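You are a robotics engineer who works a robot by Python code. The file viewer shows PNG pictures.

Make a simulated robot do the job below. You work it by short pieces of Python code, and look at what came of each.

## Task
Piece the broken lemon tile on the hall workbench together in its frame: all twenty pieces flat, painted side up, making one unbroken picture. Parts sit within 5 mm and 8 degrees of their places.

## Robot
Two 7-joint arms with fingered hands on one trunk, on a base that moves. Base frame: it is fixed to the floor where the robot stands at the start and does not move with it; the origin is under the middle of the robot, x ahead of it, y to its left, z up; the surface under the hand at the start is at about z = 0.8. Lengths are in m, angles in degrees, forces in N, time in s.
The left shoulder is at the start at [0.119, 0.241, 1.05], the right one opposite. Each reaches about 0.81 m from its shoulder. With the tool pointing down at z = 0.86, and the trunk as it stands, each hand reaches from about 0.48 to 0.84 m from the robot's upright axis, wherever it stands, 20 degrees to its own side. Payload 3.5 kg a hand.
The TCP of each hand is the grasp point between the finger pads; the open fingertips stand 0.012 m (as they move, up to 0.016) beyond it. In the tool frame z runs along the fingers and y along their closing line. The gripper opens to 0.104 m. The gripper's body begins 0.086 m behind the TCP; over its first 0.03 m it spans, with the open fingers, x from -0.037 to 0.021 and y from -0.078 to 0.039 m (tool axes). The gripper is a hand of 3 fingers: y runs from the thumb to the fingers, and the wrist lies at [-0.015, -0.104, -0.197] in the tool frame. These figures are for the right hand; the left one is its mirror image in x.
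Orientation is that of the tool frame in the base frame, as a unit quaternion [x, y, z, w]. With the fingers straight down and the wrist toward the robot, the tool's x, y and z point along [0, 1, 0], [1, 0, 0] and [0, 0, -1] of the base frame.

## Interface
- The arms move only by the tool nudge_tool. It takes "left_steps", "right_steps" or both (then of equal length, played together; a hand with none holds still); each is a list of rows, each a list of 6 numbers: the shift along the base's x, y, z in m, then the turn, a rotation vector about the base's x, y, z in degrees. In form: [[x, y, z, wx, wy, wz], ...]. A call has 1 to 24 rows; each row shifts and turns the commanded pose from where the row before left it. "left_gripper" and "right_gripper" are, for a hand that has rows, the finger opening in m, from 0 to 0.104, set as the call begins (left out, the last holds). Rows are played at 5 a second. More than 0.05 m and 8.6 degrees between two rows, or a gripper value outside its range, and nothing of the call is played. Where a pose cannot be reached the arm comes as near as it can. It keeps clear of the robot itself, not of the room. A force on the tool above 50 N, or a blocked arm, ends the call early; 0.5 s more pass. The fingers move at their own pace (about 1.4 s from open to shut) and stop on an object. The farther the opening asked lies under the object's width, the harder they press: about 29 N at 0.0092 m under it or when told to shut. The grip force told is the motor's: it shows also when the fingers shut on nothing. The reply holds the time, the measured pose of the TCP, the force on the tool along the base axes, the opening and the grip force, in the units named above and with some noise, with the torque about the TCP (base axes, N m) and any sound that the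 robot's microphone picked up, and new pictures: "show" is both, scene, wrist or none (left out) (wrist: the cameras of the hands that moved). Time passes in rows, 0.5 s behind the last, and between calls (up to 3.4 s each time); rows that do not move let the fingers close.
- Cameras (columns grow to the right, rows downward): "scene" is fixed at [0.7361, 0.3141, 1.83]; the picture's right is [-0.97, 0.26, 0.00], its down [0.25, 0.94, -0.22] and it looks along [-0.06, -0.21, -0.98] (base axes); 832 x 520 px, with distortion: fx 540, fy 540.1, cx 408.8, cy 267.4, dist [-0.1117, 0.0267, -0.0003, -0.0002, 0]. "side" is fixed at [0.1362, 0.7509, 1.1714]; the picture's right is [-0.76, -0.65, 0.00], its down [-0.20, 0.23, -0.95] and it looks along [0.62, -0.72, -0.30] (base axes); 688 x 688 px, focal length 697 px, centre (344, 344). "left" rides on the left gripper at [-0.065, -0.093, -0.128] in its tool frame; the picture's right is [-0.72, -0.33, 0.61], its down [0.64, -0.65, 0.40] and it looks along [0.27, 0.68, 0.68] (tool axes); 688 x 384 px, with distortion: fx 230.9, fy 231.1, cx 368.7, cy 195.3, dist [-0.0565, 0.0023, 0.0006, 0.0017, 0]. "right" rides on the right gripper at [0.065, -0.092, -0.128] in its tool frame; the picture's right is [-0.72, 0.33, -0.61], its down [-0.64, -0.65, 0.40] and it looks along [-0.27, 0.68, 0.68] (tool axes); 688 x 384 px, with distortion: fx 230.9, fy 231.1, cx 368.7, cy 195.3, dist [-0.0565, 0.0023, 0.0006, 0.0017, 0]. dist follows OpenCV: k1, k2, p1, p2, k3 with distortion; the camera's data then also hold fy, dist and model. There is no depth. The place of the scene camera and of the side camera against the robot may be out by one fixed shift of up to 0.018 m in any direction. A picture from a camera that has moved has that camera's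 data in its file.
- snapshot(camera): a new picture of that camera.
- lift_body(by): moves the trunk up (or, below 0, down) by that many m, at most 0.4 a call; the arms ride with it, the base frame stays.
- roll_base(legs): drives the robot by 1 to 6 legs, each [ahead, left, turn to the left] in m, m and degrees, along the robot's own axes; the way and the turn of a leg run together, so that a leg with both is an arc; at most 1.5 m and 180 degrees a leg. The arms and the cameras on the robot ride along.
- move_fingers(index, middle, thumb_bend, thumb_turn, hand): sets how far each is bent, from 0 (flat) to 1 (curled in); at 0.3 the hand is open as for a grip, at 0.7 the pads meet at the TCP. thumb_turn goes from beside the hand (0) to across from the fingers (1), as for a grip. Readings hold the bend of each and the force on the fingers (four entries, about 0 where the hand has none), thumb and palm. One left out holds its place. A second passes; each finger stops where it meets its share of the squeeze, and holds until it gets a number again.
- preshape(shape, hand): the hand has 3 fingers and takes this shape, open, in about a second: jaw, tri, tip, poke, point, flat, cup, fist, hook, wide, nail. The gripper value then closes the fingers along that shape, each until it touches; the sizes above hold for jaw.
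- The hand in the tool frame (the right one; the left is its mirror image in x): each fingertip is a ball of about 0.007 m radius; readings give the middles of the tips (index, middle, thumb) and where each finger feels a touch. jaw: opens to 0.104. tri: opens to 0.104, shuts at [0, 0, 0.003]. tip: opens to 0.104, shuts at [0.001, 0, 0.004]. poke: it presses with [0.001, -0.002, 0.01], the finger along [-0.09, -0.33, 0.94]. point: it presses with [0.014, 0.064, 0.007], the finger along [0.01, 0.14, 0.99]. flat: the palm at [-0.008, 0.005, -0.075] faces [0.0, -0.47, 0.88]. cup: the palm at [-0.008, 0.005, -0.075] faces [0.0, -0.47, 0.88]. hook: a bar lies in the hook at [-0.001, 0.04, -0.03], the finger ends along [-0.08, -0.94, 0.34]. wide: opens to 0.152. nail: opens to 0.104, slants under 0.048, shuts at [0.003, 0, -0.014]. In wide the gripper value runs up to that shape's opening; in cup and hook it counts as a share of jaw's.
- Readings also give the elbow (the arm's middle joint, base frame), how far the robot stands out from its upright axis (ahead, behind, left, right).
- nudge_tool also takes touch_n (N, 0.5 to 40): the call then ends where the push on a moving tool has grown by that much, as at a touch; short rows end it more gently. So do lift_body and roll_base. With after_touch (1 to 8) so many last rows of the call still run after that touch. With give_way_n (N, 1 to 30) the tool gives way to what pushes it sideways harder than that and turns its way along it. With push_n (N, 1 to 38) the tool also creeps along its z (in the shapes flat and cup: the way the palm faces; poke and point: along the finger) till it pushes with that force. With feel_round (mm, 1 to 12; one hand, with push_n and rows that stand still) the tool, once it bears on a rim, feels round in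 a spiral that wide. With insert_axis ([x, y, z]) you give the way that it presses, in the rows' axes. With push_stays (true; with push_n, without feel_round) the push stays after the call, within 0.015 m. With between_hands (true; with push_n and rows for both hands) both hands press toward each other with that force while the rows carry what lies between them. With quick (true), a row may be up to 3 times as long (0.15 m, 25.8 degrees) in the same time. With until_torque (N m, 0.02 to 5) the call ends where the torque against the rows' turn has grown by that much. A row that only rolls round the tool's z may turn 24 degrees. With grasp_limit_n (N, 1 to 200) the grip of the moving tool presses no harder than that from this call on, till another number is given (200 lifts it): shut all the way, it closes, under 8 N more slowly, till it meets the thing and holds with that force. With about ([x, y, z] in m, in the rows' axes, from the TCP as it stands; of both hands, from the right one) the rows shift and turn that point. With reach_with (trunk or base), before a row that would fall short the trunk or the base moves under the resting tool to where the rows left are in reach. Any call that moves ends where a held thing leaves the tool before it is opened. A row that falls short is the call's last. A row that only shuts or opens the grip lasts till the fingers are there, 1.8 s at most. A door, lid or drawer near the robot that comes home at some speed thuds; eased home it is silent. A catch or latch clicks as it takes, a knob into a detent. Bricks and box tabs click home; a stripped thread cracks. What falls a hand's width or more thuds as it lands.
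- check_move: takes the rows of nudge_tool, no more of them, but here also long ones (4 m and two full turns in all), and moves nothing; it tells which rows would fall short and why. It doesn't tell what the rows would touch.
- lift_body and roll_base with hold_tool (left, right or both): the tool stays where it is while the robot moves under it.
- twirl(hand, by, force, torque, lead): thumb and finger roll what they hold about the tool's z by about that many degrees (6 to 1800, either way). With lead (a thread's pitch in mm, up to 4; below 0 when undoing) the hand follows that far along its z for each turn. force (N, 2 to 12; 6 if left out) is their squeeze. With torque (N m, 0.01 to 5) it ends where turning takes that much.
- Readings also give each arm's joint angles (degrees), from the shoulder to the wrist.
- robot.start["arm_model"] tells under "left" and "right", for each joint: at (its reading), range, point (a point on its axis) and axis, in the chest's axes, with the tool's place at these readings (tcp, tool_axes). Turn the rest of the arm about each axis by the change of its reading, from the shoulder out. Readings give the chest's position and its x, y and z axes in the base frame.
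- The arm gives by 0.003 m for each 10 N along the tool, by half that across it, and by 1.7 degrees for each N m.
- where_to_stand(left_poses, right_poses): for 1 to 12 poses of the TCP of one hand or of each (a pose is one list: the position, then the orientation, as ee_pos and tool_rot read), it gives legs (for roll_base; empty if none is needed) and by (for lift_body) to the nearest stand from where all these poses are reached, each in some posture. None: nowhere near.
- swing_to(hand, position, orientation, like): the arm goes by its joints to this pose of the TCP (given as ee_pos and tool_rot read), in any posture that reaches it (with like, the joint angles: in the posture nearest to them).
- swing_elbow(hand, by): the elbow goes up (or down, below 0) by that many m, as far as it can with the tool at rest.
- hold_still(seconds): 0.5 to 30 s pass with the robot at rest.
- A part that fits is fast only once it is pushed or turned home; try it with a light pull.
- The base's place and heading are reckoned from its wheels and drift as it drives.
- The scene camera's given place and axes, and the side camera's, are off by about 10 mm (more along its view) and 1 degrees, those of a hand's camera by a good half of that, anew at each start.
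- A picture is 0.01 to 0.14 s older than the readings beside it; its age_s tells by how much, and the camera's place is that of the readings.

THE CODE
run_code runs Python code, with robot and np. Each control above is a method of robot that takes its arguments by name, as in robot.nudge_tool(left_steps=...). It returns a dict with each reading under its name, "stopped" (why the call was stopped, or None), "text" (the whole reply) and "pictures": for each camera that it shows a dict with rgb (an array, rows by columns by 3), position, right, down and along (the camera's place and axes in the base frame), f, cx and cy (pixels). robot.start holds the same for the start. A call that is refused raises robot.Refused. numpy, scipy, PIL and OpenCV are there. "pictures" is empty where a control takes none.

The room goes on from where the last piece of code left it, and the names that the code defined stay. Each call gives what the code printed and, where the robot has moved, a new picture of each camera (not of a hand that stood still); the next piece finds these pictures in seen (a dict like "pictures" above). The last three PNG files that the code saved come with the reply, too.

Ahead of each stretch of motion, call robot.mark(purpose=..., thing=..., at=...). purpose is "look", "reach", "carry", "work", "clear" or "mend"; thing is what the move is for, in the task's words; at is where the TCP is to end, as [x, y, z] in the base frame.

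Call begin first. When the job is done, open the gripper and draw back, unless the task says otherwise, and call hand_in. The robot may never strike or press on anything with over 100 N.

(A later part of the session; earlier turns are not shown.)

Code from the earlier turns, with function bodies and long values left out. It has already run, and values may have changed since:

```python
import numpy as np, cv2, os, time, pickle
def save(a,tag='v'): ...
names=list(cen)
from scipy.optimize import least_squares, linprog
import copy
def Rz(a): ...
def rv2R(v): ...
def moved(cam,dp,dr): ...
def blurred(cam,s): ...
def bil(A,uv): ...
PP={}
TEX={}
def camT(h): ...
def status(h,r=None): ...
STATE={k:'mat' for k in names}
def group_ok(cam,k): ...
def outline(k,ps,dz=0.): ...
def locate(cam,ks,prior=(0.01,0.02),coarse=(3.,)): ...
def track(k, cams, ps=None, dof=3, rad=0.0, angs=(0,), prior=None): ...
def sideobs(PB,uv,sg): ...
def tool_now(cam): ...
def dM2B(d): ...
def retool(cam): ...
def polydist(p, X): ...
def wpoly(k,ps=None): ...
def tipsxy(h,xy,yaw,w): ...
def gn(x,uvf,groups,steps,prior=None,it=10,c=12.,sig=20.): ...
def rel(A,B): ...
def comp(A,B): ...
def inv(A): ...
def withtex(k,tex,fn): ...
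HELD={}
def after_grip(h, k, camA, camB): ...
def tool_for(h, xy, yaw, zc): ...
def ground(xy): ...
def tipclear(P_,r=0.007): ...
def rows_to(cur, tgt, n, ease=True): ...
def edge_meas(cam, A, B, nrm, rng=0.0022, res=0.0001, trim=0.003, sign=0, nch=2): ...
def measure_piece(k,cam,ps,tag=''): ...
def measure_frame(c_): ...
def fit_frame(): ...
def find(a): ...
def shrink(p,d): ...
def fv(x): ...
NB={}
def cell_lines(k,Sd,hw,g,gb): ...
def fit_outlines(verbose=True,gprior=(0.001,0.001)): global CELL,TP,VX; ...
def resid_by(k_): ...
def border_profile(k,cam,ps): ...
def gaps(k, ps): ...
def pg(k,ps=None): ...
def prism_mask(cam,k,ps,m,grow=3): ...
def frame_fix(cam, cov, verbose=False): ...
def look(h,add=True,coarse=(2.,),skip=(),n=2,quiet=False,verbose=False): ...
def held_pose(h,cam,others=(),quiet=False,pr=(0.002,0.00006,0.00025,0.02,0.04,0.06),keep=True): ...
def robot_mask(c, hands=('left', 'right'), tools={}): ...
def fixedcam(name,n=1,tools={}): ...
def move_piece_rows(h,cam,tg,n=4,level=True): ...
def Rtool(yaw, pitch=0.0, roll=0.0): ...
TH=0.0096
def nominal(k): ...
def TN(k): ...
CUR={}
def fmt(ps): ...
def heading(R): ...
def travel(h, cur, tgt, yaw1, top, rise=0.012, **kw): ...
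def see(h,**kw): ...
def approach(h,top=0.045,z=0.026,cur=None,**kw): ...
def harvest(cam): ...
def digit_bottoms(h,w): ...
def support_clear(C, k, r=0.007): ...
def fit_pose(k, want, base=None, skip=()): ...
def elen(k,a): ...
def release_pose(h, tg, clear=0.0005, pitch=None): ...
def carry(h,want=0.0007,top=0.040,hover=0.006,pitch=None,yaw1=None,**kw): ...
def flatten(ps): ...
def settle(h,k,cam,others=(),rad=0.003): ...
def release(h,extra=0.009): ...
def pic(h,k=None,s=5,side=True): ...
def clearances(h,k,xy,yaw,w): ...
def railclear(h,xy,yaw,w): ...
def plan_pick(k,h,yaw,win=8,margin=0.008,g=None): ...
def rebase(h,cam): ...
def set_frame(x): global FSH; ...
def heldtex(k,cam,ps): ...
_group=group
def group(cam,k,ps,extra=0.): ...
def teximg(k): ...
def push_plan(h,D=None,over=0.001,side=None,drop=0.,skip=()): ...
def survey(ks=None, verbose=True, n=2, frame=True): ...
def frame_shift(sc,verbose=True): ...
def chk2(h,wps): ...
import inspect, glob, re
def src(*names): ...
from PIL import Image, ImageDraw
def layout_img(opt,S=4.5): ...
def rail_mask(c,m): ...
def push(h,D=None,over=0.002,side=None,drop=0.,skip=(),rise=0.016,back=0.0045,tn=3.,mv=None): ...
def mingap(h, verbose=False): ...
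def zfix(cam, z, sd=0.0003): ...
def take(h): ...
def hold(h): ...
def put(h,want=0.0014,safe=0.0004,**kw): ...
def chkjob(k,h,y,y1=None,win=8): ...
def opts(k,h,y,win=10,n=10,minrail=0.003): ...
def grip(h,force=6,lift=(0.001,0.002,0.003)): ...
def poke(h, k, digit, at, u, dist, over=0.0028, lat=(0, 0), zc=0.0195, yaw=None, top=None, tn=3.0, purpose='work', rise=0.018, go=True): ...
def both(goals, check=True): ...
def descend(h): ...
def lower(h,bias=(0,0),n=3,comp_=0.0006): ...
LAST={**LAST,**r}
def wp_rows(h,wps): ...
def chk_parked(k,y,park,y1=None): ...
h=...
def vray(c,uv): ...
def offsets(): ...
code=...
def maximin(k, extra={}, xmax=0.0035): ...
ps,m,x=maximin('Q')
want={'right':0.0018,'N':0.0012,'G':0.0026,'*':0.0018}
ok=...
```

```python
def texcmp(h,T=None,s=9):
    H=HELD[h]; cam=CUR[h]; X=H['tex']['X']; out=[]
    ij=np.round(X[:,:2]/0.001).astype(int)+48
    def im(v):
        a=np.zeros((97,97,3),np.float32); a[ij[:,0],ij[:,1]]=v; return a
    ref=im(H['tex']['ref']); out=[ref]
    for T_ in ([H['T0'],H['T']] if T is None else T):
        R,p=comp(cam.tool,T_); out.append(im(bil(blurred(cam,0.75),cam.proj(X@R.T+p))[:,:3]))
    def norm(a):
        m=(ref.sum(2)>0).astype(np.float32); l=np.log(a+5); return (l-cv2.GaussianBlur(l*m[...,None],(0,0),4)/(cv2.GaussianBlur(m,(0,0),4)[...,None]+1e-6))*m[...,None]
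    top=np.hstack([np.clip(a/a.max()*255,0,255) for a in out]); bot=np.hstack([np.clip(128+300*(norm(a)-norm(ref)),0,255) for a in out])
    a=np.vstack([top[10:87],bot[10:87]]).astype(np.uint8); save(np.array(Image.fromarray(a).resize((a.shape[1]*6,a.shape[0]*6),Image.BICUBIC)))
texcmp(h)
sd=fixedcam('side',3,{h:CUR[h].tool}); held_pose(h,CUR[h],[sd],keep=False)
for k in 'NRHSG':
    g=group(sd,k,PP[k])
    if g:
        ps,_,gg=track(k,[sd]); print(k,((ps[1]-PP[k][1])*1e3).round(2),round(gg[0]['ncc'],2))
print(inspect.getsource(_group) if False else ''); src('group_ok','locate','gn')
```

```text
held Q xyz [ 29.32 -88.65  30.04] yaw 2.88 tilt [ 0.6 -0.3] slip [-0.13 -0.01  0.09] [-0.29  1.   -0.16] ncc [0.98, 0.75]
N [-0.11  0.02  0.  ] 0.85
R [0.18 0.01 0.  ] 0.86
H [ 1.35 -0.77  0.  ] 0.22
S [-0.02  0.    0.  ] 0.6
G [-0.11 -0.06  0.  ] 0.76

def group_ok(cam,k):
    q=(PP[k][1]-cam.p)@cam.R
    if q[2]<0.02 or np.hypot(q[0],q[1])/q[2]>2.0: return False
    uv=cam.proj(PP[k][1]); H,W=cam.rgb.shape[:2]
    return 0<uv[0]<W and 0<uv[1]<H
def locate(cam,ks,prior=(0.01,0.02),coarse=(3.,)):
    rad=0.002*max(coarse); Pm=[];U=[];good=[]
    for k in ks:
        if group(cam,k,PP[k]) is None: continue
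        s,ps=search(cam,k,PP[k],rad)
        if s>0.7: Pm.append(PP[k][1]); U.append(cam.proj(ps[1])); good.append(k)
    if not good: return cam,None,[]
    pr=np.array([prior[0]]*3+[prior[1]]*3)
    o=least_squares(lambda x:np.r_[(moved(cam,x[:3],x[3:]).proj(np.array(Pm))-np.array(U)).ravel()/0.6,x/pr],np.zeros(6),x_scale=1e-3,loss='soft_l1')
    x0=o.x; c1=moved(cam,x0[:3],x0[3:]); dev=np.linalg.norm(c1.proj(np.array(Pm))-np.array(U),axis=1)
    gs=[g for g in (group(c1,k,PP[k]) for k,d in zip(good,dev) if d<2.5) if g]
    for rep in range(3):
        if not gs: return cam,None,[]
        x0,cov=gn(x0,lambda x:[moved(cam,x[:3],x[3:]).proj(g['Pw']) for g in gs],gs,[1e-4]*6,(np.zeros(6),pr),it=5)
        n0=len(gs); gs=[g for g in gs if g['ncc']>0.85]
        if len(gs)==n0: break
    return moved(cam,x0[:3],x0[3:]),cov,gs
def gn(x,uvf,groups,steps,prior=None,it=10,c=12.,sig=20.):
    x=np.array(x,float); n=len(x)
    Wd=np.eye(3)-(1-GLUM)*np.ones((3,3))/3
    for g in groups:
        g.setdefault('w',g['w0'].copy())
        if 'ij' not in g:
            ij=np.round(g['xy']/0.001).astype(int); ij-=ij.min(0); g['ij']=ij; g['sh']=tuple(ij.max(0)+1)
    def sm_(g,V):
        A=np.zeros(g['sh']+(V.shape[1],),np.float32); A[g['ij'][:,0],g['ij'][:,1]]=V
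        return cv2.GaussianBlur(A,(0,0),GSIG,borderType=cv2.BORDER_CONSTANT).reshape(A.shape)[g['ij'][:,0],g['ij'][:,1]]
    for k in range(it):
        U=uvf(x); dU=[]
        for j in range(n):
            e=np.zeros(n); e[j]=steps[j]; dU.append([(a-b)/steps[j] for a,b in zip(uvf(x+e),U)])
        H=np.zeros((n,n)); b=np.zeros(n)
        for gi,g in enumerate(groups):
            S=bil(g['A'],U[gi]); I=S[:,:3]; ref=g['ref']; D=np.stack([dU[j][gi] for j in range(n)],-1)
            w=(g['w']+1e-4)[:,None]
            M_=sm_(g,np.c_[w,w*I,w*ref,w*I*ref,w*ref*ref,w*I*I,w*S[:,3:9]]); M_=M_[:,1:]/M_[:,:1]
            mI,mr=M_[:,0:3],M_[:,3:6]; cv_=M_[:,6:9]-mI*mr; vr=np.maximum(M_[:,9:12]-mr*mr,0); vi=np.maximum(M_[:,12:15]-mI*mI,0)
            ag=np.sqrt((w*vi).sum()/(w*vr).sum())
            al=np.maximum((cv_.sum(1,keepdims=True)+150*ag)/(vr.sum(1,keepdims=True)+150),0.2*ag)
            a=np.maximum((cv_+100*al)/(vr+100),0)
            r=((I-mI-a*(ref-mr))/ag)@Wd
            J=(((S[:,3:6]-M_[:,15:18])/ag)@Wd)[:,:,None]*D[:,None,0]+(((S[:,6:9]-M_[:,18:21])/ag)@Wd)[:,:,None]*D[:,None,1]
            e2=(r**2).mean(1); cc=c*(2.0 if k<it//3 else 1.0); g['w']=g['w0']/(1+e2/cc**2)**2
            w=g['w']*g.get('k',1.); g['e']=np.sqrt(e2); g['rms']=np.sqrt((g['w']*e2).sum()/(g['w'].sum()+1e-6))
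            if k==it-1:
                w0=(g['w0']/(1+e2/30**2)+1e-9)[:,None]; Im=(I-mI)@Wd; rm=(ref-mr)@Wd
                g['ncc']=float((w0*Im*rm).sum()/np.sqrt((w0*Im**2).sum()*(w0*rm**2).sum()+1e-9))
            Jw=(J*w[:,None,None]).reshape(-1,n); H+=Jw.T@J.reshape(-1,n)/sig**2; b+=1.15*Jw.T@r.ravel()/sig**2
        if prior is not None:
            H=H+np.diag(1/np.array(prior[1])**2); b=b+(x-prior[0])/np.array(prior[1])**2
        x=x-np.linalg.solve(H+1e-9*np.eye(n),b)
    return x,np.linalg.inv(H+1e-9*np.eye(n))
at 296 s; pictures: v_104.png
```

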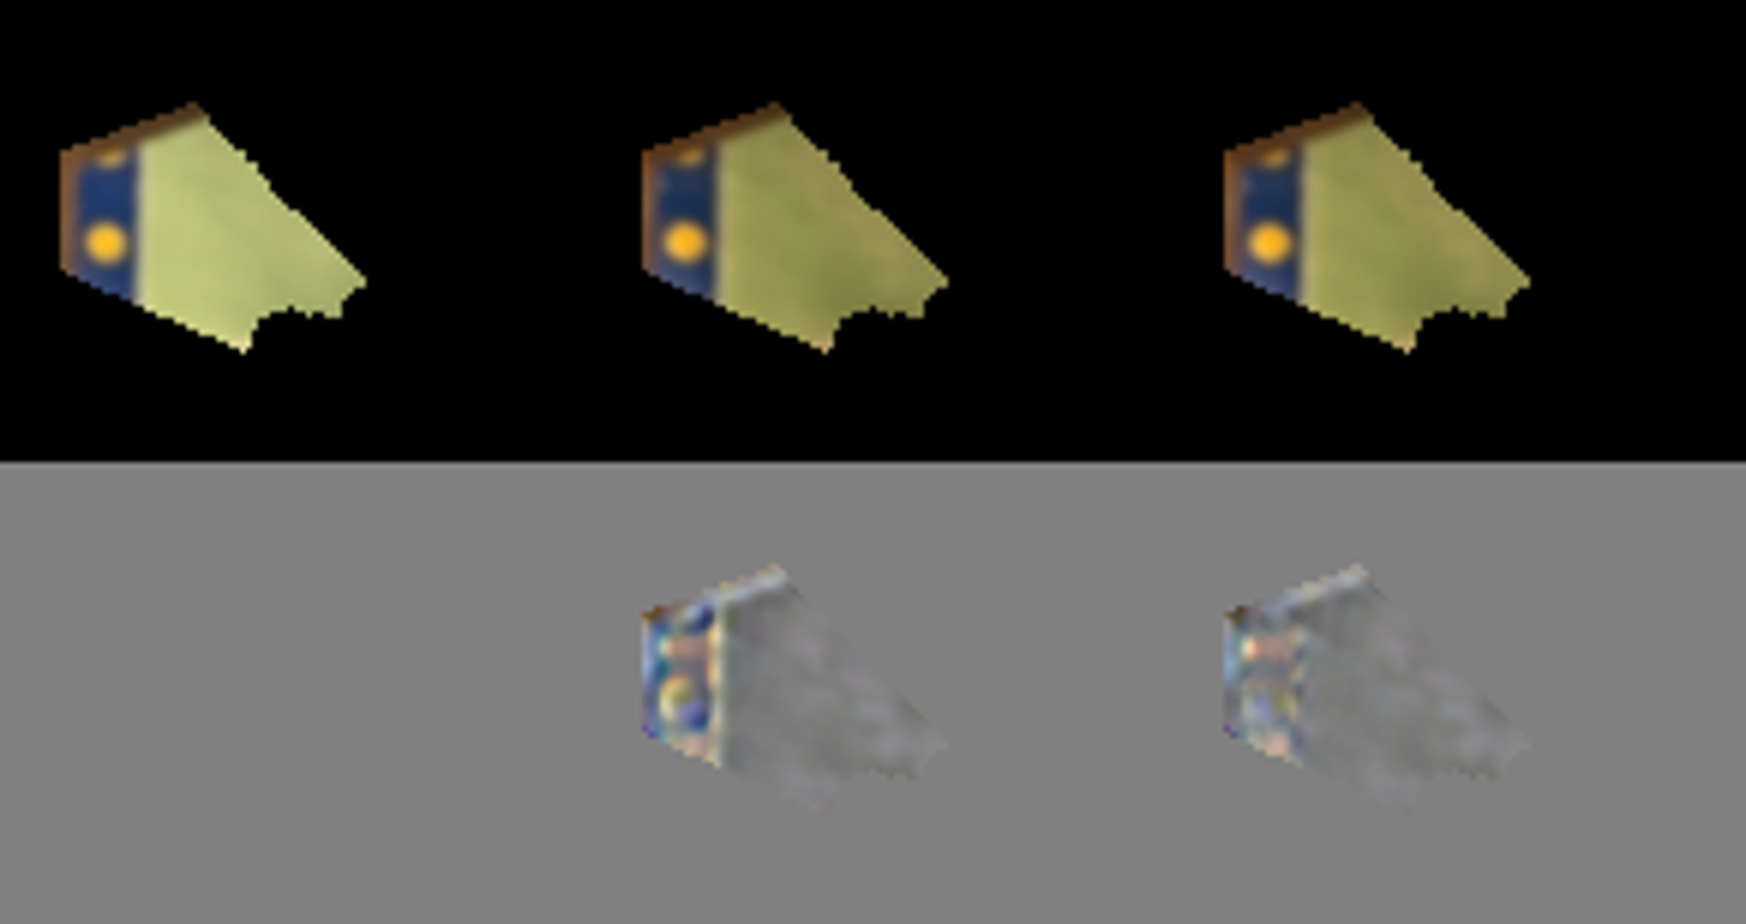

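```python
code='''
def tight(cam,e=9):
    c=copy.copy(cam); c.cache={}; c.mask=cv2.erode(cam.mask,cv2.getStructuringElement(cv2.MORPH_ELLIPSE,(e,e))); return c
def refine_held(h,use_side=True,e=9,keep=True,ks=None,ncc=0.7):
    # joint fit of the hand camera and the held piece, on the piece's own painting and the neighbours
    H=HELD[h]; k=H['k']; cam=CUR[h]; c=tight(cam,e); cn=copy.copy(c); cn.mask=prism_mask(cam,k,PP[k],c.mask.copy(),2)
    gs=[];fs=[]
    for j in ks or [j for j in names if STATE[j]=='set']:
        if not group_ok(cn,j): continue
        g=group(cn,j,PP[j])
        if g: g['name']=j; gs.append(g); fs.append(('n',g['Pw']))
    g=group(c,k,PP[k]); g['name']='held'; gs.append(g); fs.append(('h',TEX[k]['X']))
    if use_side:
        sd=fixedcam('side',3,{h:cam.tool}); sd=tight(sd,5); g=group(sd,k,PP[k])
        if g: g['name']='side'; gs.append(g); fs.append(('s',TEX[k]['X']))
    T0=H['T']
    def st(x):
        c2=moved(cam,x[:3],x[3:6]); retool(c2); T=(rv2R(x[9:])@T0[0],T0[1]+x[6:9]); return c2,T,comp(c2.tool,T)
    x=np.zeros(12)
    for rep in range(2):
        def uvf(x):
            c2,T,(R,p)=st(x); return [c2.proj(X) if t=='n' else (c2 if t=='h' else sd).proj(X@R.T+p) for t,X in fs]
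        x,cov=gn(x,uvf,gs,[1e-4]*12,(np.zeros(12),[0.001]*3+[0.003]*3+[0.001,0.0003,0.0003,0.012,0.015,0.03]),it=8)
        ok=[g['ncc']>ncc or g['name']=='held' for g in gs]; txt=' '.join('%s%.2f/%d'%(g['name'],g['ncc'],(g['w0']>0.5).sum()) for g in gs)
        if all(ok): break
        gs=[g for g,o in zip(gs,ok) if o]; fs=[f for f,o in zip(fs,ok) if o]
    c2,T,ps=st(x); print(' refined',k,fmt(ps),'tool shift',((c2.tool[1]-cam.tool[1])*1e3).round(2),'dT',(x[6:9]*1e3).round(2),np.degrees(x[9:]).round(2),txt); pg(k,flatten(ps))
    if keep:
        c2.mask=cam.mask; CUR[h]=c2; H['T']=T; PP[k]=ps; H['T0']=T; H['tex']=heldtex(k,tight(c2,e),ps)
    return ps
'''
open('lib21.py','a').write(code); exec(code)
for e,us in ((1,False),(7,False),(11,False),(11,True)): refine_held(h,us,e,keep=False)
c=tight(CUR[h],9); a=CUR[h].rgb.copy().astype(np.float32)*1.6; ed=cv2.morphologyEx(c.mask,cv2.MORPH_GRADIENT,np.ones((2,2),np.uint8))>0; a[ed]=(255,0,255)
save(np.array(Image.fromarray(np.clip(a[140:340,270:470],0,255).astype(np.uint8)).resize((1000,1000),Image.NEAREST)))
```

```text
refined Q xyz [ 29.48 -88.69  29.89] yaw 3.00 tilt [ 0.1 -0.2] tool shift [ 0.09  0.08 -0.21] dT [-0.07  0.01  0.01] [ 0.09 -0.09 -0.22] A0.74/2599 C0.89/1328 H0.83/1585 J0.92/2296 R0.80/1710 held0.85/1196
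  gaps Q {'G': [3.4, 2.91], 'S': [2.79, 1.83], 'H': [2.85, 1.47], 'right': [2.16, 1.58], 'R': [2.56, 1.12], 'N': [1.27, 0.57]}
 refined Q xyz [ 29.4  -88.61  29.86] yaw 3.10 tilt [ 0.1 -0.3] tool shift [ 0.08  0.13 -0.23] dT [-0.03 -0.04  0.02] [ 0.12 -0.04 -0.32] A0.74/2599 C0.89/1328 H0.83/1585 J0.92/2296 R0.78/1757 S0.80/600 held0.83/1373
  gaps Q {'G': [3.42, 2.91], 'S': [2.88, 1.86], 'H': [2.97, 1.53], 'right': [2.26, 1.64], 'R': [2.57, 1.05], 'N': [1.19, 0.46]}
 refined Q xyz [ 29.34 -88.61  29.84] yaw 3.30 tilt [ 0.2 -0.3] tool shift [ 0.07  0.12 -0.21] dT [ 0.   -0.08  0.06] [ 0.18  0.04 -0.53] A0.74/2599 C0.89/1328 H0.83/1585 J0.92/2296 R0.78/1789 S0.70/690 held0.81/1504
  gaps Q {'G': [3.51, 2.97], 'S': [3.02, 1.89], 'H': [3.08, 1.5], 'right': [2.31, 1.61], 'R': [2.61, 0.93], 'N': [1.19, 0.41]}
 refined Q xyz [ 29.34 -88.61  29.84] yaw 3.30 tilt [ 0.2 -0.3] tool shift [ 0.07  0.12 -0.21] dT [ 0.   -0.08  0.06] [ 0.18  0.04 -0.53] A0.74/2599 C0.89/1328 H0.83/1585 J0.92/2296 R0.78/1789 S0.70/690 held0.81/1504
  gaps Q {'G': [3.51, 2.97], 'S': [3.02, 1.89], 'H': [3.08, 1.5], 'right': [2.31, 1.61], 'R': [2.61, 0.93], 'N': [1.19, 0.41]}
at 296 s; pictures: v_105.png
```

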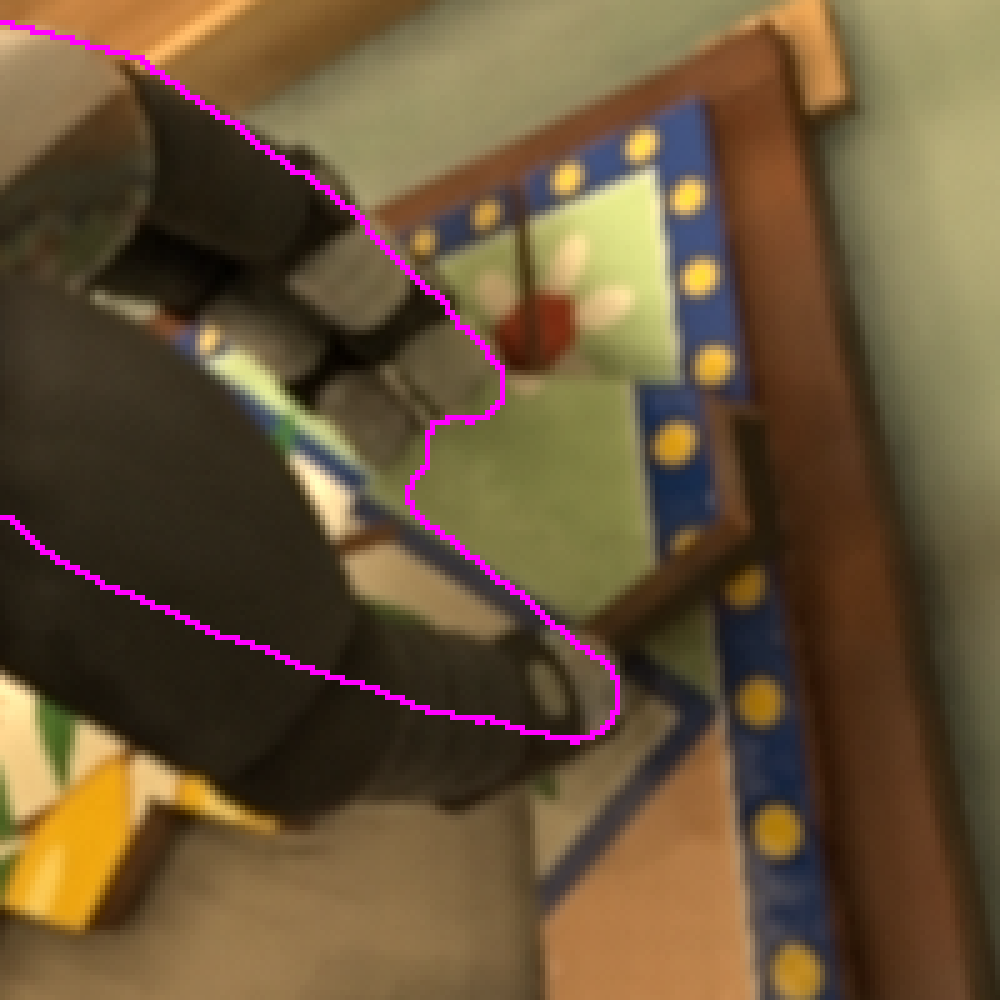

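```python
code='''
def tight(cam,e=9):
    c=copy.copy(cam); c.cache={}
    if cam.name not in('left','right'): c.mask=cv2.erode(cam.mask,cv2.getStructuringElement(cv2.MORPH_ELLIPSE,(e,e))); return c
    h=cam.name; a=cv2.GaussianBlur(cam.rgb.astype(np.float32),(0,0),1.0); cT=camT(h); tips=np.array(LAST[h+'_fingertips']); uv=cT.proj(tips); sg=1 if h=='left' else -1
    K_=lambda n:cv2.getStructuringElement(cv2.MORPH_ELLIPSE,(n,n))
    dark=((a.max(2)<DARK)&(a[...,2]<a[...,0]+2)&(a[...,1]<a[...,0]+2)).astype(np.uint8)*cv2.dilate(cam.mask,K_(25)); dark=cv2.morphologyEx(dark,cv2.MORPH_OPEN,K_(9))
    m=cv2.dilate(cv2.morphologyEx(dark,cv2.MORPH_CLOSE,K_(9)),K_(5))
    P=lambda p:tuple(np.round(p).astype(int).tolist())
    for i in (0,1): cv2.line(m,P(uv[i]),P(uv[i]+[-sg*45,-40]),1,27)
    cv2.line(m,P(uv[2]+[sg*1,0]),P(uv[2]+[-sg*20,4]),1,29)
    far=np.ones_like(m); cv2.circle(far,P((uv[1]+uv[2])/2),55,0,-1); c.mask=((m>0)|((cam.mask>0)&(far>0))).astype(np.uint8); return c
DARK=52
def showmask(h,box=(270,140,470,340)):
    c=tight(CUR[h]); a=CUR[h].rgb.copy().astype(np.float32)*1.6; ed=cv2.morphologyEx(c.mask,cv2.MORPH_GRADIENT,np.ones((2,2),np.uint8))>0; a[ed]=(255,0,255)
    save(np.array(Image.fromarray(np.clip(a[box[1]:box[3],box[0]:box[2]],0,255).astype(np.uint8)).resize((1000,1000),Image.NEAREST)))
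'''
open('lib21.py','a').write(code); exec(code)
print(CUR[h].rgb[250:280:8,290:350:10].reshape(-1,3).tolist())
showmask(h); refine_held(h,False,keep=False); refine_held(h,True,keep=False,ncc=0.6)
```

```text
[[26.0, 22.33333396911621, 14.666666984558105], [27.0, 22.66666603088379, 14.333333015441895], [28.33333396911621, 23.66666603088379, 15.666666984558105], [29.0, 24.66666603088379, 16.33333396911621], [27.66666603088379, 23.33333396911621, 15.0], [80.0, 59.66666793823242, 36.33333206176758], [24.33333396911621, 20.33333396911621, 13.0], [23.0, 20.0, 12.0], [24.33333396911621, 20.33333396911621, 12.666666984558105], [24.66666603088379, 21.0, 13.0], [26.66666603088379, 21.66666603088379, 13.666666984558105], [56.33333206176758, 47.0, 29.66666603088379], [23.0, 19.0, 11.666666984558105], [24.0, 20.0, 12.333333015441895], [23.66666603088379, 19.0, 11.666666984558105], [23.0, 19.33333396911621, 12.0], [27.0, 22.0, 14.333333015441895], [23.0, 18.0, 11.0], [20.66666603088379, 17.0, 10.0], [23.0, 19.66666603088379, 11.666666984558105], [23.33333396911621, 19.66666603088379, 11.666666984558105], [23.0, 18.33333396911621, 11.666666984558105], [25.0, 20.33333396911621, 12.666666984558105], [18.66666603088379, 14.0, 8.0]]
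 refined Q xyz [ 29.18 -88.74  29.8 ] yaw 3.33 tilt [0.3 0.2] tool shift [ 0.1   0.03 -0.17] dT [ 0.04 -0.27  0.14] [ 0.43 -0.36 -0.56] A0.76/2377 C0.89/1328 F0.79/2125 H0.83/1585 J0.92/2296 R0.81/1567 held0.85/1650
  gaps Q {'G': [3.76, 3.21], 'S': [3.26, 2.11], 'H': [3.17, 1.57], 'right': [2.14, 1.43], 'R': [2.41, 0.7], 'N': [1.34, 0.55]}
 refined Q xyz [ 29.13 -88.87  30.03] yaw 3.39 tilt [ 0.9 -0. ] tool shift [ 0.07 -0.01 -0.1 ] dT [-0.03 -0.33 -0.01] [ 0.88  0.08 -0.64] A0.76/2377 C0.89/1328 F0.79/2125 H0.83/1585 J0.92/2296 R0.81/1567 held0.85/1650 side0.68/1626
  gaps Q {'G': [3.92, 3.37], 'S': [3.42, 2.23], 'H': [3.24, 1.6], 'right': [2.04, 1.32], 'R': [2.3, 0.55], 'N': [1.43, 0.62]}
at 296 s; pictures: v_106.png
```

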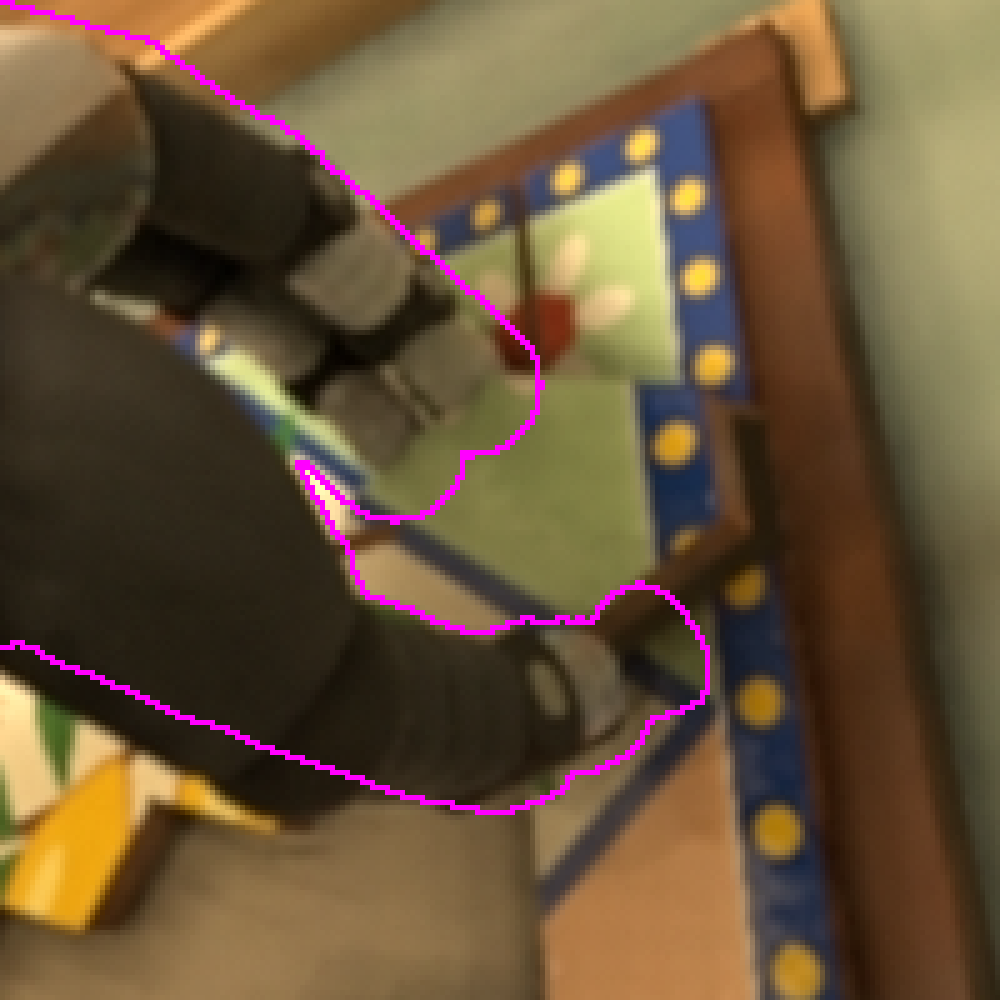

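```python
code=code.replace("cv2.dilate(cam.mask,K_(25))","cv2.dilate(cam.mask,K_(49))").replace("cv2.line(m,P(uv[i]),P(uv[i]+[-sg*45,-40]),1,27)","cv2.line(m,P(uv[i]+[-sg*2,-2]),P(uv[i]+[-sg*45,-40]),1,24)")
open('lib21.py','a').write(code); exec(code)
refine_held(h,False); cam=lower(h); refine_held(h,False); print(mingap(h,True)); print((outline('Q',PP['Q'],-TH)[:,2]*1e3).round(1)); status(h); pic(h)
```

```text
refined Q xyz [ 29.2  -88.76  29.75] yaw 3.29 tilt [0.4 0.2] tool shift [ 0.12  0.03 -0.22] dT [ 0.02 -0.29  0.15] [ 0.54 -0.42 -0.51] A0.93/1900 C0.89/1328 F0.89/2051 H0.83/1585 J0.92/2296 R0.82/1522 held0.85/1851
  gaps Q {'G': [3.76, 3.22], 'S': [3.24, 2.11], 'H': [3.14, 1.57], 'right': [2.11, 1.42], 'R': [2.39, 0.71], 'N': [1.36, 0.58]}
  >> left joints allow a turn about the tool's z of: [180.0, -110.0]
 look left tcp [ 29.68 -85.53  29.7 ] sd [0.21 0.16 0.26] yaw 20.58 tilt [-0.3 -1. ] vs pred [-0.1  1.1  0.2] HJF fr 0
  lower cmd [ 0.4  -0.06 -1.37] got [ 0.2   0.03 -1.69] err [-0.59  0.14 -0.32] F [0.1, 0.1, -0.4] ff [3.8, 1.7, 0.0, 0.0, 5.4]
 held Q xyz [ 29.24 -88.62  28.05] yaw 0.74 tilt [-0.1  0.2] slip [ 0.11 -0.    0.  ] [-0.03 -0.01  0.18] ncc [0.99]
  gaps Q {'G': [2.82, 2.73], 'S': [2.02, 2.36], 'H': [2.65, 2.83], 'right': [1.78, 2.0], 'R': [1.19, 1.58], 'N': [0.96, 0.92]}
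 refined Q xyz [ 29.15 -88.67  28.1 ] yaw 0.67 tilt [0.1 0.2] tool shift [-0.04 -0.01  0.02] dT [-0.02 -0.06 -0.04] [0.18 0.01 0.05] A0.93/2167 F0.90/2351 H0.83/1624 J0.92/2296 R0.81/1563 held0.85/1861
  gaps Q {'G': [2.9, 2.82], 'S': [2.11, 2.49], 'H': [2.71, 2.94], 'right': [1.71, 1.96], 'R': [1.04, 1.48], 'N': [0.99, 0.97]}
  open edges {'G': np.float64(2.82), 'S': np.float64(2.11), 'H': np.float64(2.71), 'right': np.float64(1.71), 'R': np.float64(1.04), 'N': np.float64(0.97)}
0.000967936209843305
[18.4 18.4 18.5 18.6 18.7 18.5 18.4 18.4]
 left t296.8 pM [ 29.6 -85.   30.1] yaw 20.6 F [0.1, 0.1, -0.4] w 0.0407 grip 6.3 ff [3.8, 1.7, 0.0, 0.0, 5.4] q [110, 20, -99, 104, 57, -90, 107] elb [-0.13  0.17  0.27]
at 297 s; pictures: scene, side, v_107.png
```

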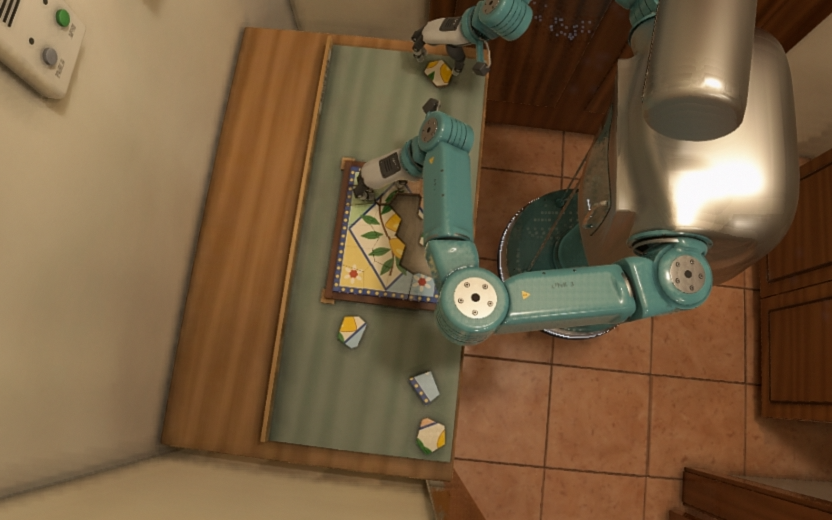

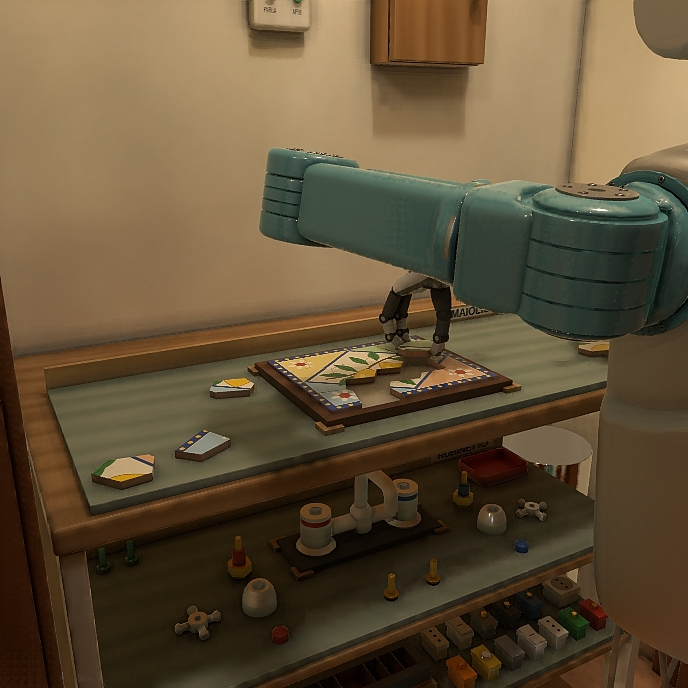

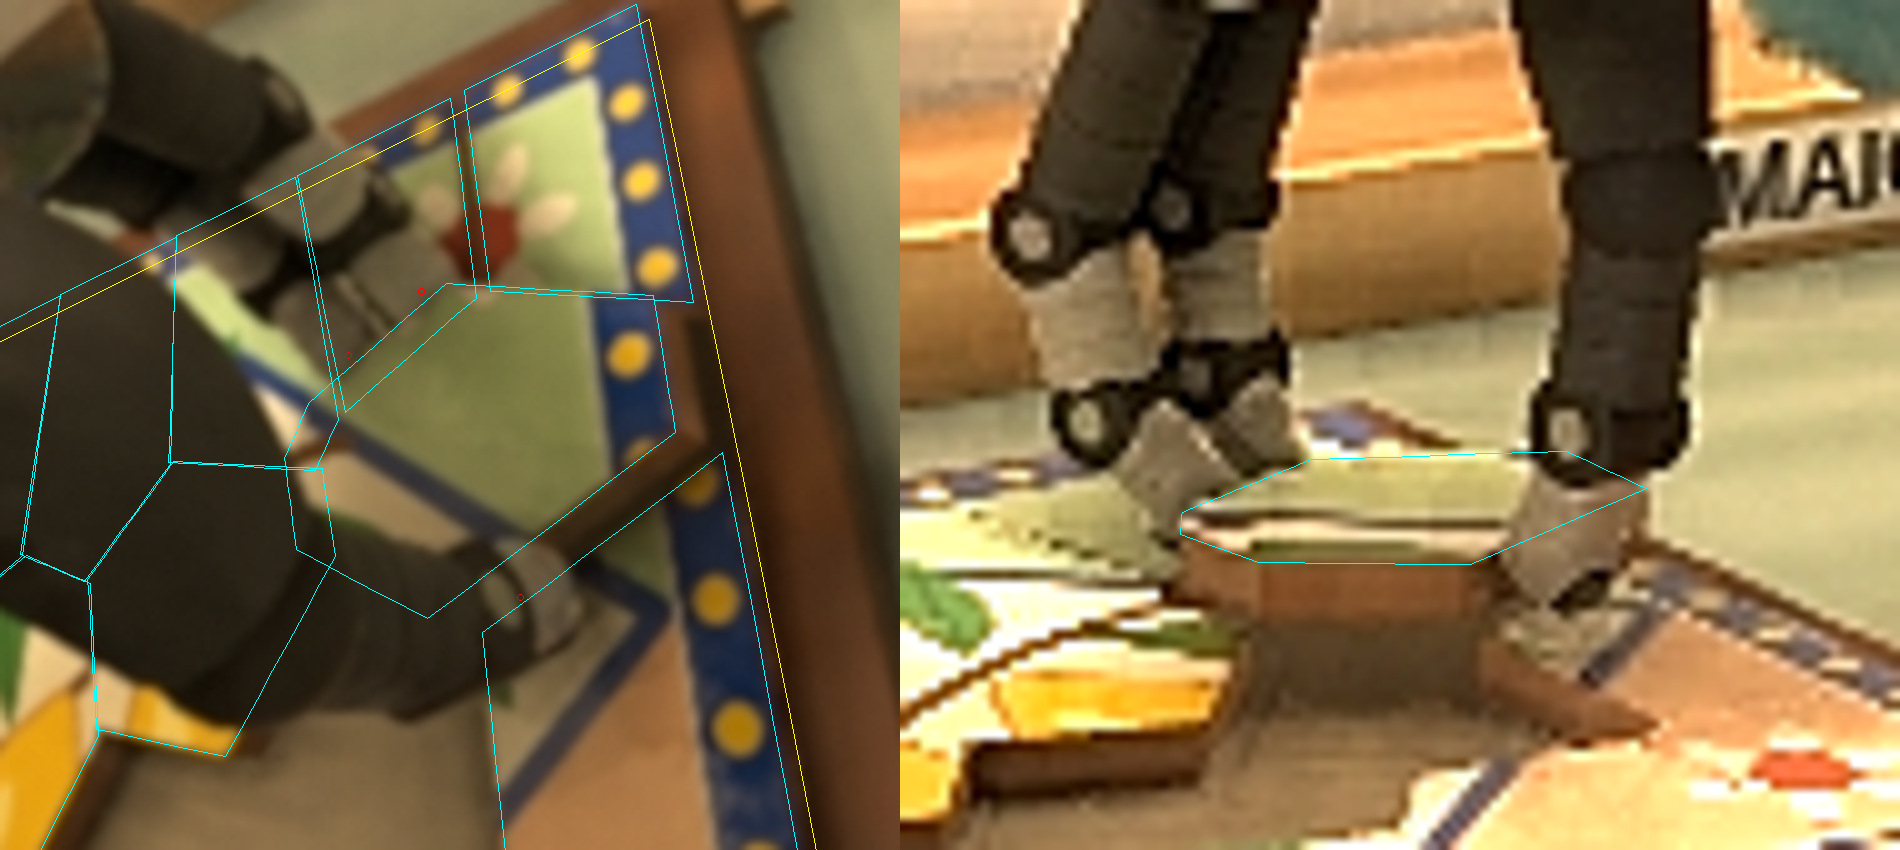

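```python
cam=release(h); pic(h); status(h)
```

```text
>> left joints allow a turn about the tool's z of: [180.0, -110.0]
 look left tcp [ 29.72 -85.78  29.84] sd [0.12 0.13 0.21] yaw 20.61 tilt [-0.3 -1. ] vs pred [-0.1  1.   0.1] RHJF fr 0
  lies Q xyz [ 28.61 -88.91  17.1 ] yaw 0.73 tilt [0. 0.] ncc [0.85] | free xyz [ 28.55 -89.03  17.15] yaw 0.60 tilt [-0.5  0.4] [0.85]
  gaps Q {'G': [3.41, 3.32], 'S': [2.72, 3.06], 'H': [3.13, 3.31], 'right': [1.49, 1.72], 'R': [0.49, 0.88], 'N': [1.12, 1.08]}
  drift [-0.54 -0.22  0.  ] ff [0.0, 0.0, 0.0, 0.1, 0.0]
 left t298.1 pM [ 29.6 -85.2  30.3] yaw 20.6 F [0.1, 0.0, 1.0] w 0.0488 grip 0.1 ff [0.0, 0.0, 0.0, 0.1, 0.0] q [110, 20, -99, 104, 57, -90, 107] elb [-0.13  0.17  0.27]
at 298 s; pictures: scene, left, side, v_108.png
```

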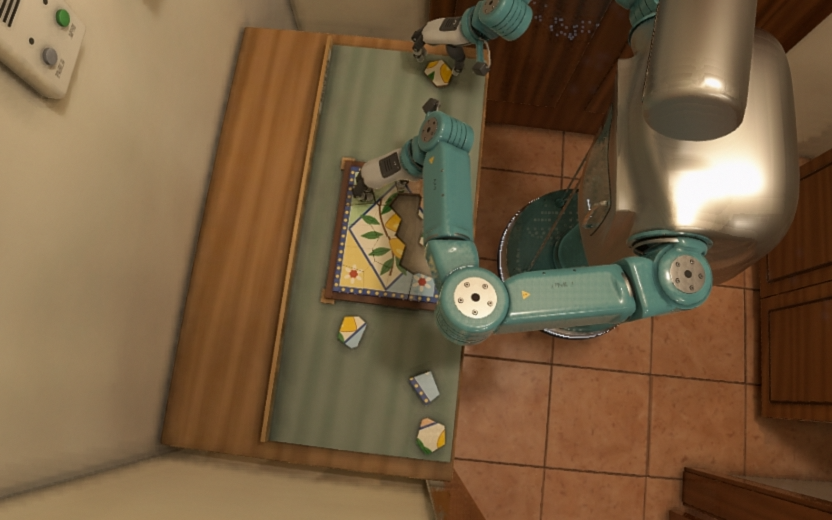

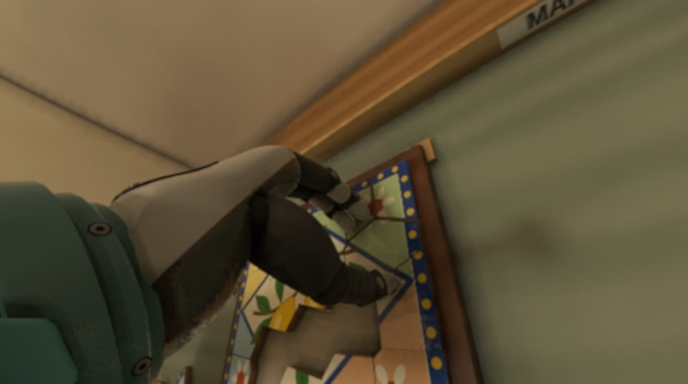

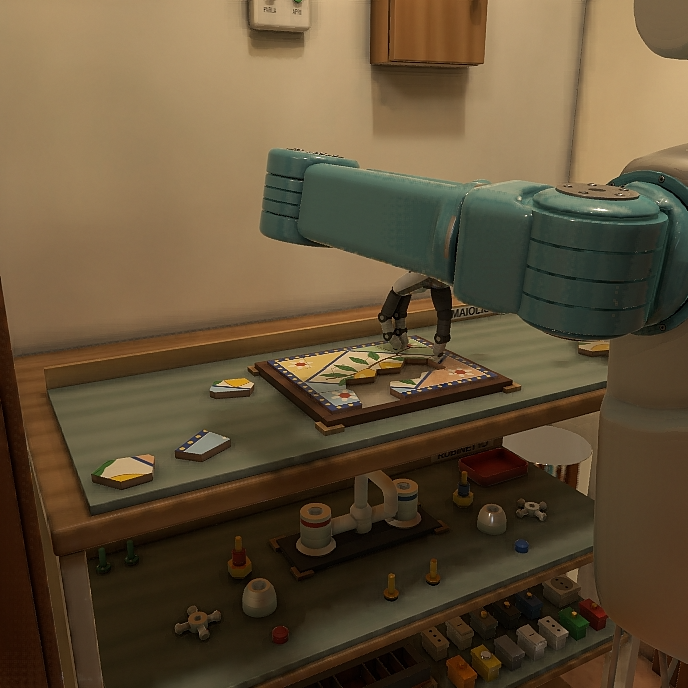

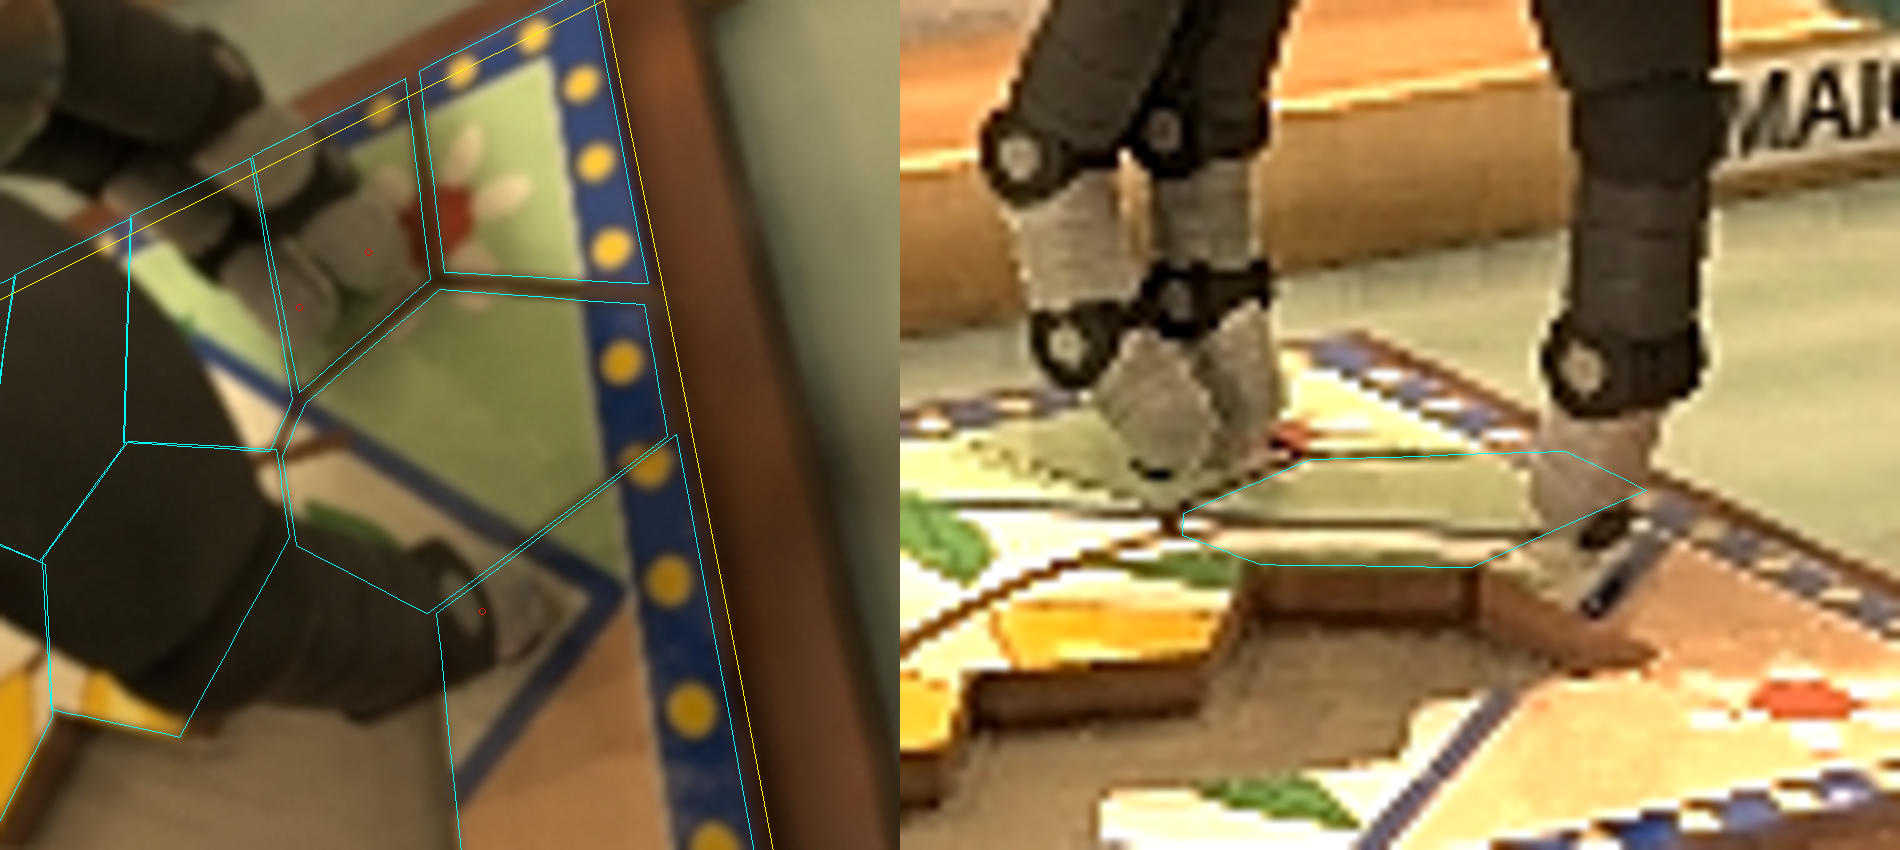

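```python
STATE['Q']='set'; q0=PP['Q']
for d in [(0,0),(0.0015,-0.0009),(0.0024,-0.0014)]:
    PP['Q']=(q0[0],q0[1]+[d[0],d[1],0]); pg('Q'); ps,m,x=maximin('T'); print(d,'T room %.2f'%(m*1e3),(x*1e3).round(1)); pg('T',ps)
PP['Q']=q0
pl=wpoly('Q'); i=[i for i in range(len(pl)) if NB.get(('Q',i))=='T'][0]; print(pl[i],pl[(i+1)%len(pl)],PP['Q'][1])
gs=opts('T',h,-8,win=12,n=4); gs=opts('T',h,122,n=4); 
for y in (30,60,90,150,-40):
    try: print(y); opts('T',h,y,win=15,n=2)
    except Exception as e: print(e)
```

```text
gaps Q {'G': [3.41, 3.32], 'S': [2.72, 3.06], 'H': [3.13, 3.31], 'right': [1.49, 1.72], 'R': [0.49, 0.88], 'N': [1.12, 1.08]}
(0, 0) T room 0.03 [0.2 2.7 0.3]
  gaps T {'R': [3.8, 3.14], 'O': [2.91, 2.81], 'E': [0.03, 0.03], 'N': [1.06, 0.03], 'Q': [0.77, 0.03]}
  gaps Q {'G': [3.3, 3.21], 'S': [1.66, 2.01], 'H': [1.39, 1.58], 'right': [0.59, 0.82], 'R': [1.56, 1.95], 'N': [2.27, 2.23]}
(0.0015, -0.0009) T room 0.67 [0.7 1.4 0.3]
  gaps T {'R': [2.48, 1.82], 'O': [2.53, 2.43], 'E': [0.67, 0.67], 'N': [1.69, 0.67], 'Q': [1.41, 0.67]}
  gaps Q {'G': [3.21, 3.12], 'S': [1.02, 1.36], 'H': [0.37, 0.56], 'right': [0.09, 0.32], 'R': [2.22, 2.61], 'N': [2.92, 2.88]}
(0.0024, -0.0014) T room 1.04 [1.  0.7 0.3]
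  gaps T {'R': [1.7, 1.04], 'O': [2.31, 2.21], 'E': [1.04, 1.04], 'N': [2.06, 1.04], 'Q': [1.78, 1.04]}
[ 0.00159296 -0.08131617] [ 0.01724991 -0.05524534] [ 0.0286104  -0.08891311  0.0171    ]
0 yaw -8 e -1 w 48.5 sc 15 mg 6.8 dy 0.5 (-2, -2, -15) [38.5 55.1 70.3] rail 232.8
1 yaw -7 e -1 w 48.4 sc 16 mg 6.7 dy 0.8 (-3, -3, -14) [39.2 55.7 69.8] rail 233.0
2 yaw -8 e -2 w 48.2 sc 16 mg 7.8 dy 0.5 (-2, -2, -15) [37.6 54.1 69.5] rail 233.0
3 yaw -6 e -1 w 48.3 sc 16 mg 6.2 dy 1.1 (-4, -4, -13) [39.8 56.2 69.3] rail 233.2
0 yaw 122 e 3 w 56.3 sc 24 mg 3.6 dy -1.6 (6, 6, 7) [83.4 81.4  7.8] rail 256.8
1 yaw 121 e 3 w 56.3 sc 24 mg 4.2 dy -1.9 (7, 7, 6) [83.4 81.6  7.2] rail 257.6
2 yaw 123 e 3 w 56.4 sc 25 mg 3.1 dy -1.4 (5, 5, 8) [83.4 81.2  8.5] rail 256.0
3 yaw 122 e 2 w 56.5 sc 25 mg 2.8 dy -1.6 (6, 6, 7) [83.7 81.5  8.7] rail 255.9
30
0 yaw 19 e 2 w 50.0 sc 21 mg 5.6 dy 0.4 (-29, 29, 12) [57.7 71.8 58.9] rail 232.8
1 yaw 22 e 1 w 50.8 sc 22 mg 5.8 dy 0.6 (-32, 26, 15) [58.6 72.4 56.5] rail 232.8
60
0 yaw 54 e -1 w 55.1 sc 25 mg 5.9 dy 1.8 (-6, -6, -18) [74.7 83.5 33.5] rail 244.7
1 yaw 55 e -1 w 55.0 sc 25 mg 6.3 dy 2.1 (-7, -7, -17) [75.2 83.8 32.8] rail 245.4
90
0 yaw 87 e -4 w 57.2 sc 31 mg 5.5 dy -0.1 (-39, 41, 15) [85.8 88.6  9.6] rail 272.2
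1 yaw 86 e -4 w 57.1 sc 31 mg 4.6 dy 0.7 (-38, 42, 14) [85.6 88.6 10.2] rail 271.5
150
0 yaw 158 e -3 w 47.5 sc 21 mg 5.7 dy 0.5 (-30, 29, -12) [80.3 71.1 40.3] rail 243.9
1 yaw 159 e -3 w 47.4 sc 24 mg 5.7 dy 0.1 (-31, 28, -11) [80.  70.7 40.9] rail 243.9
-40
0 yaw -46 e -9 w 54.7 sc 43 mg 1.4 dy -0.9 (-19, 36, 6) [ 5.1 22.  80.9] rail 238.7
1 yaw -45 e -9 w 54.7 sc 44 mg 1.4 dy -1.3 (-20, 35, 7) [ 5.9 22.8 80.8] rail 238.2
at 298 s; pictures: none, as the robot has not moved
```

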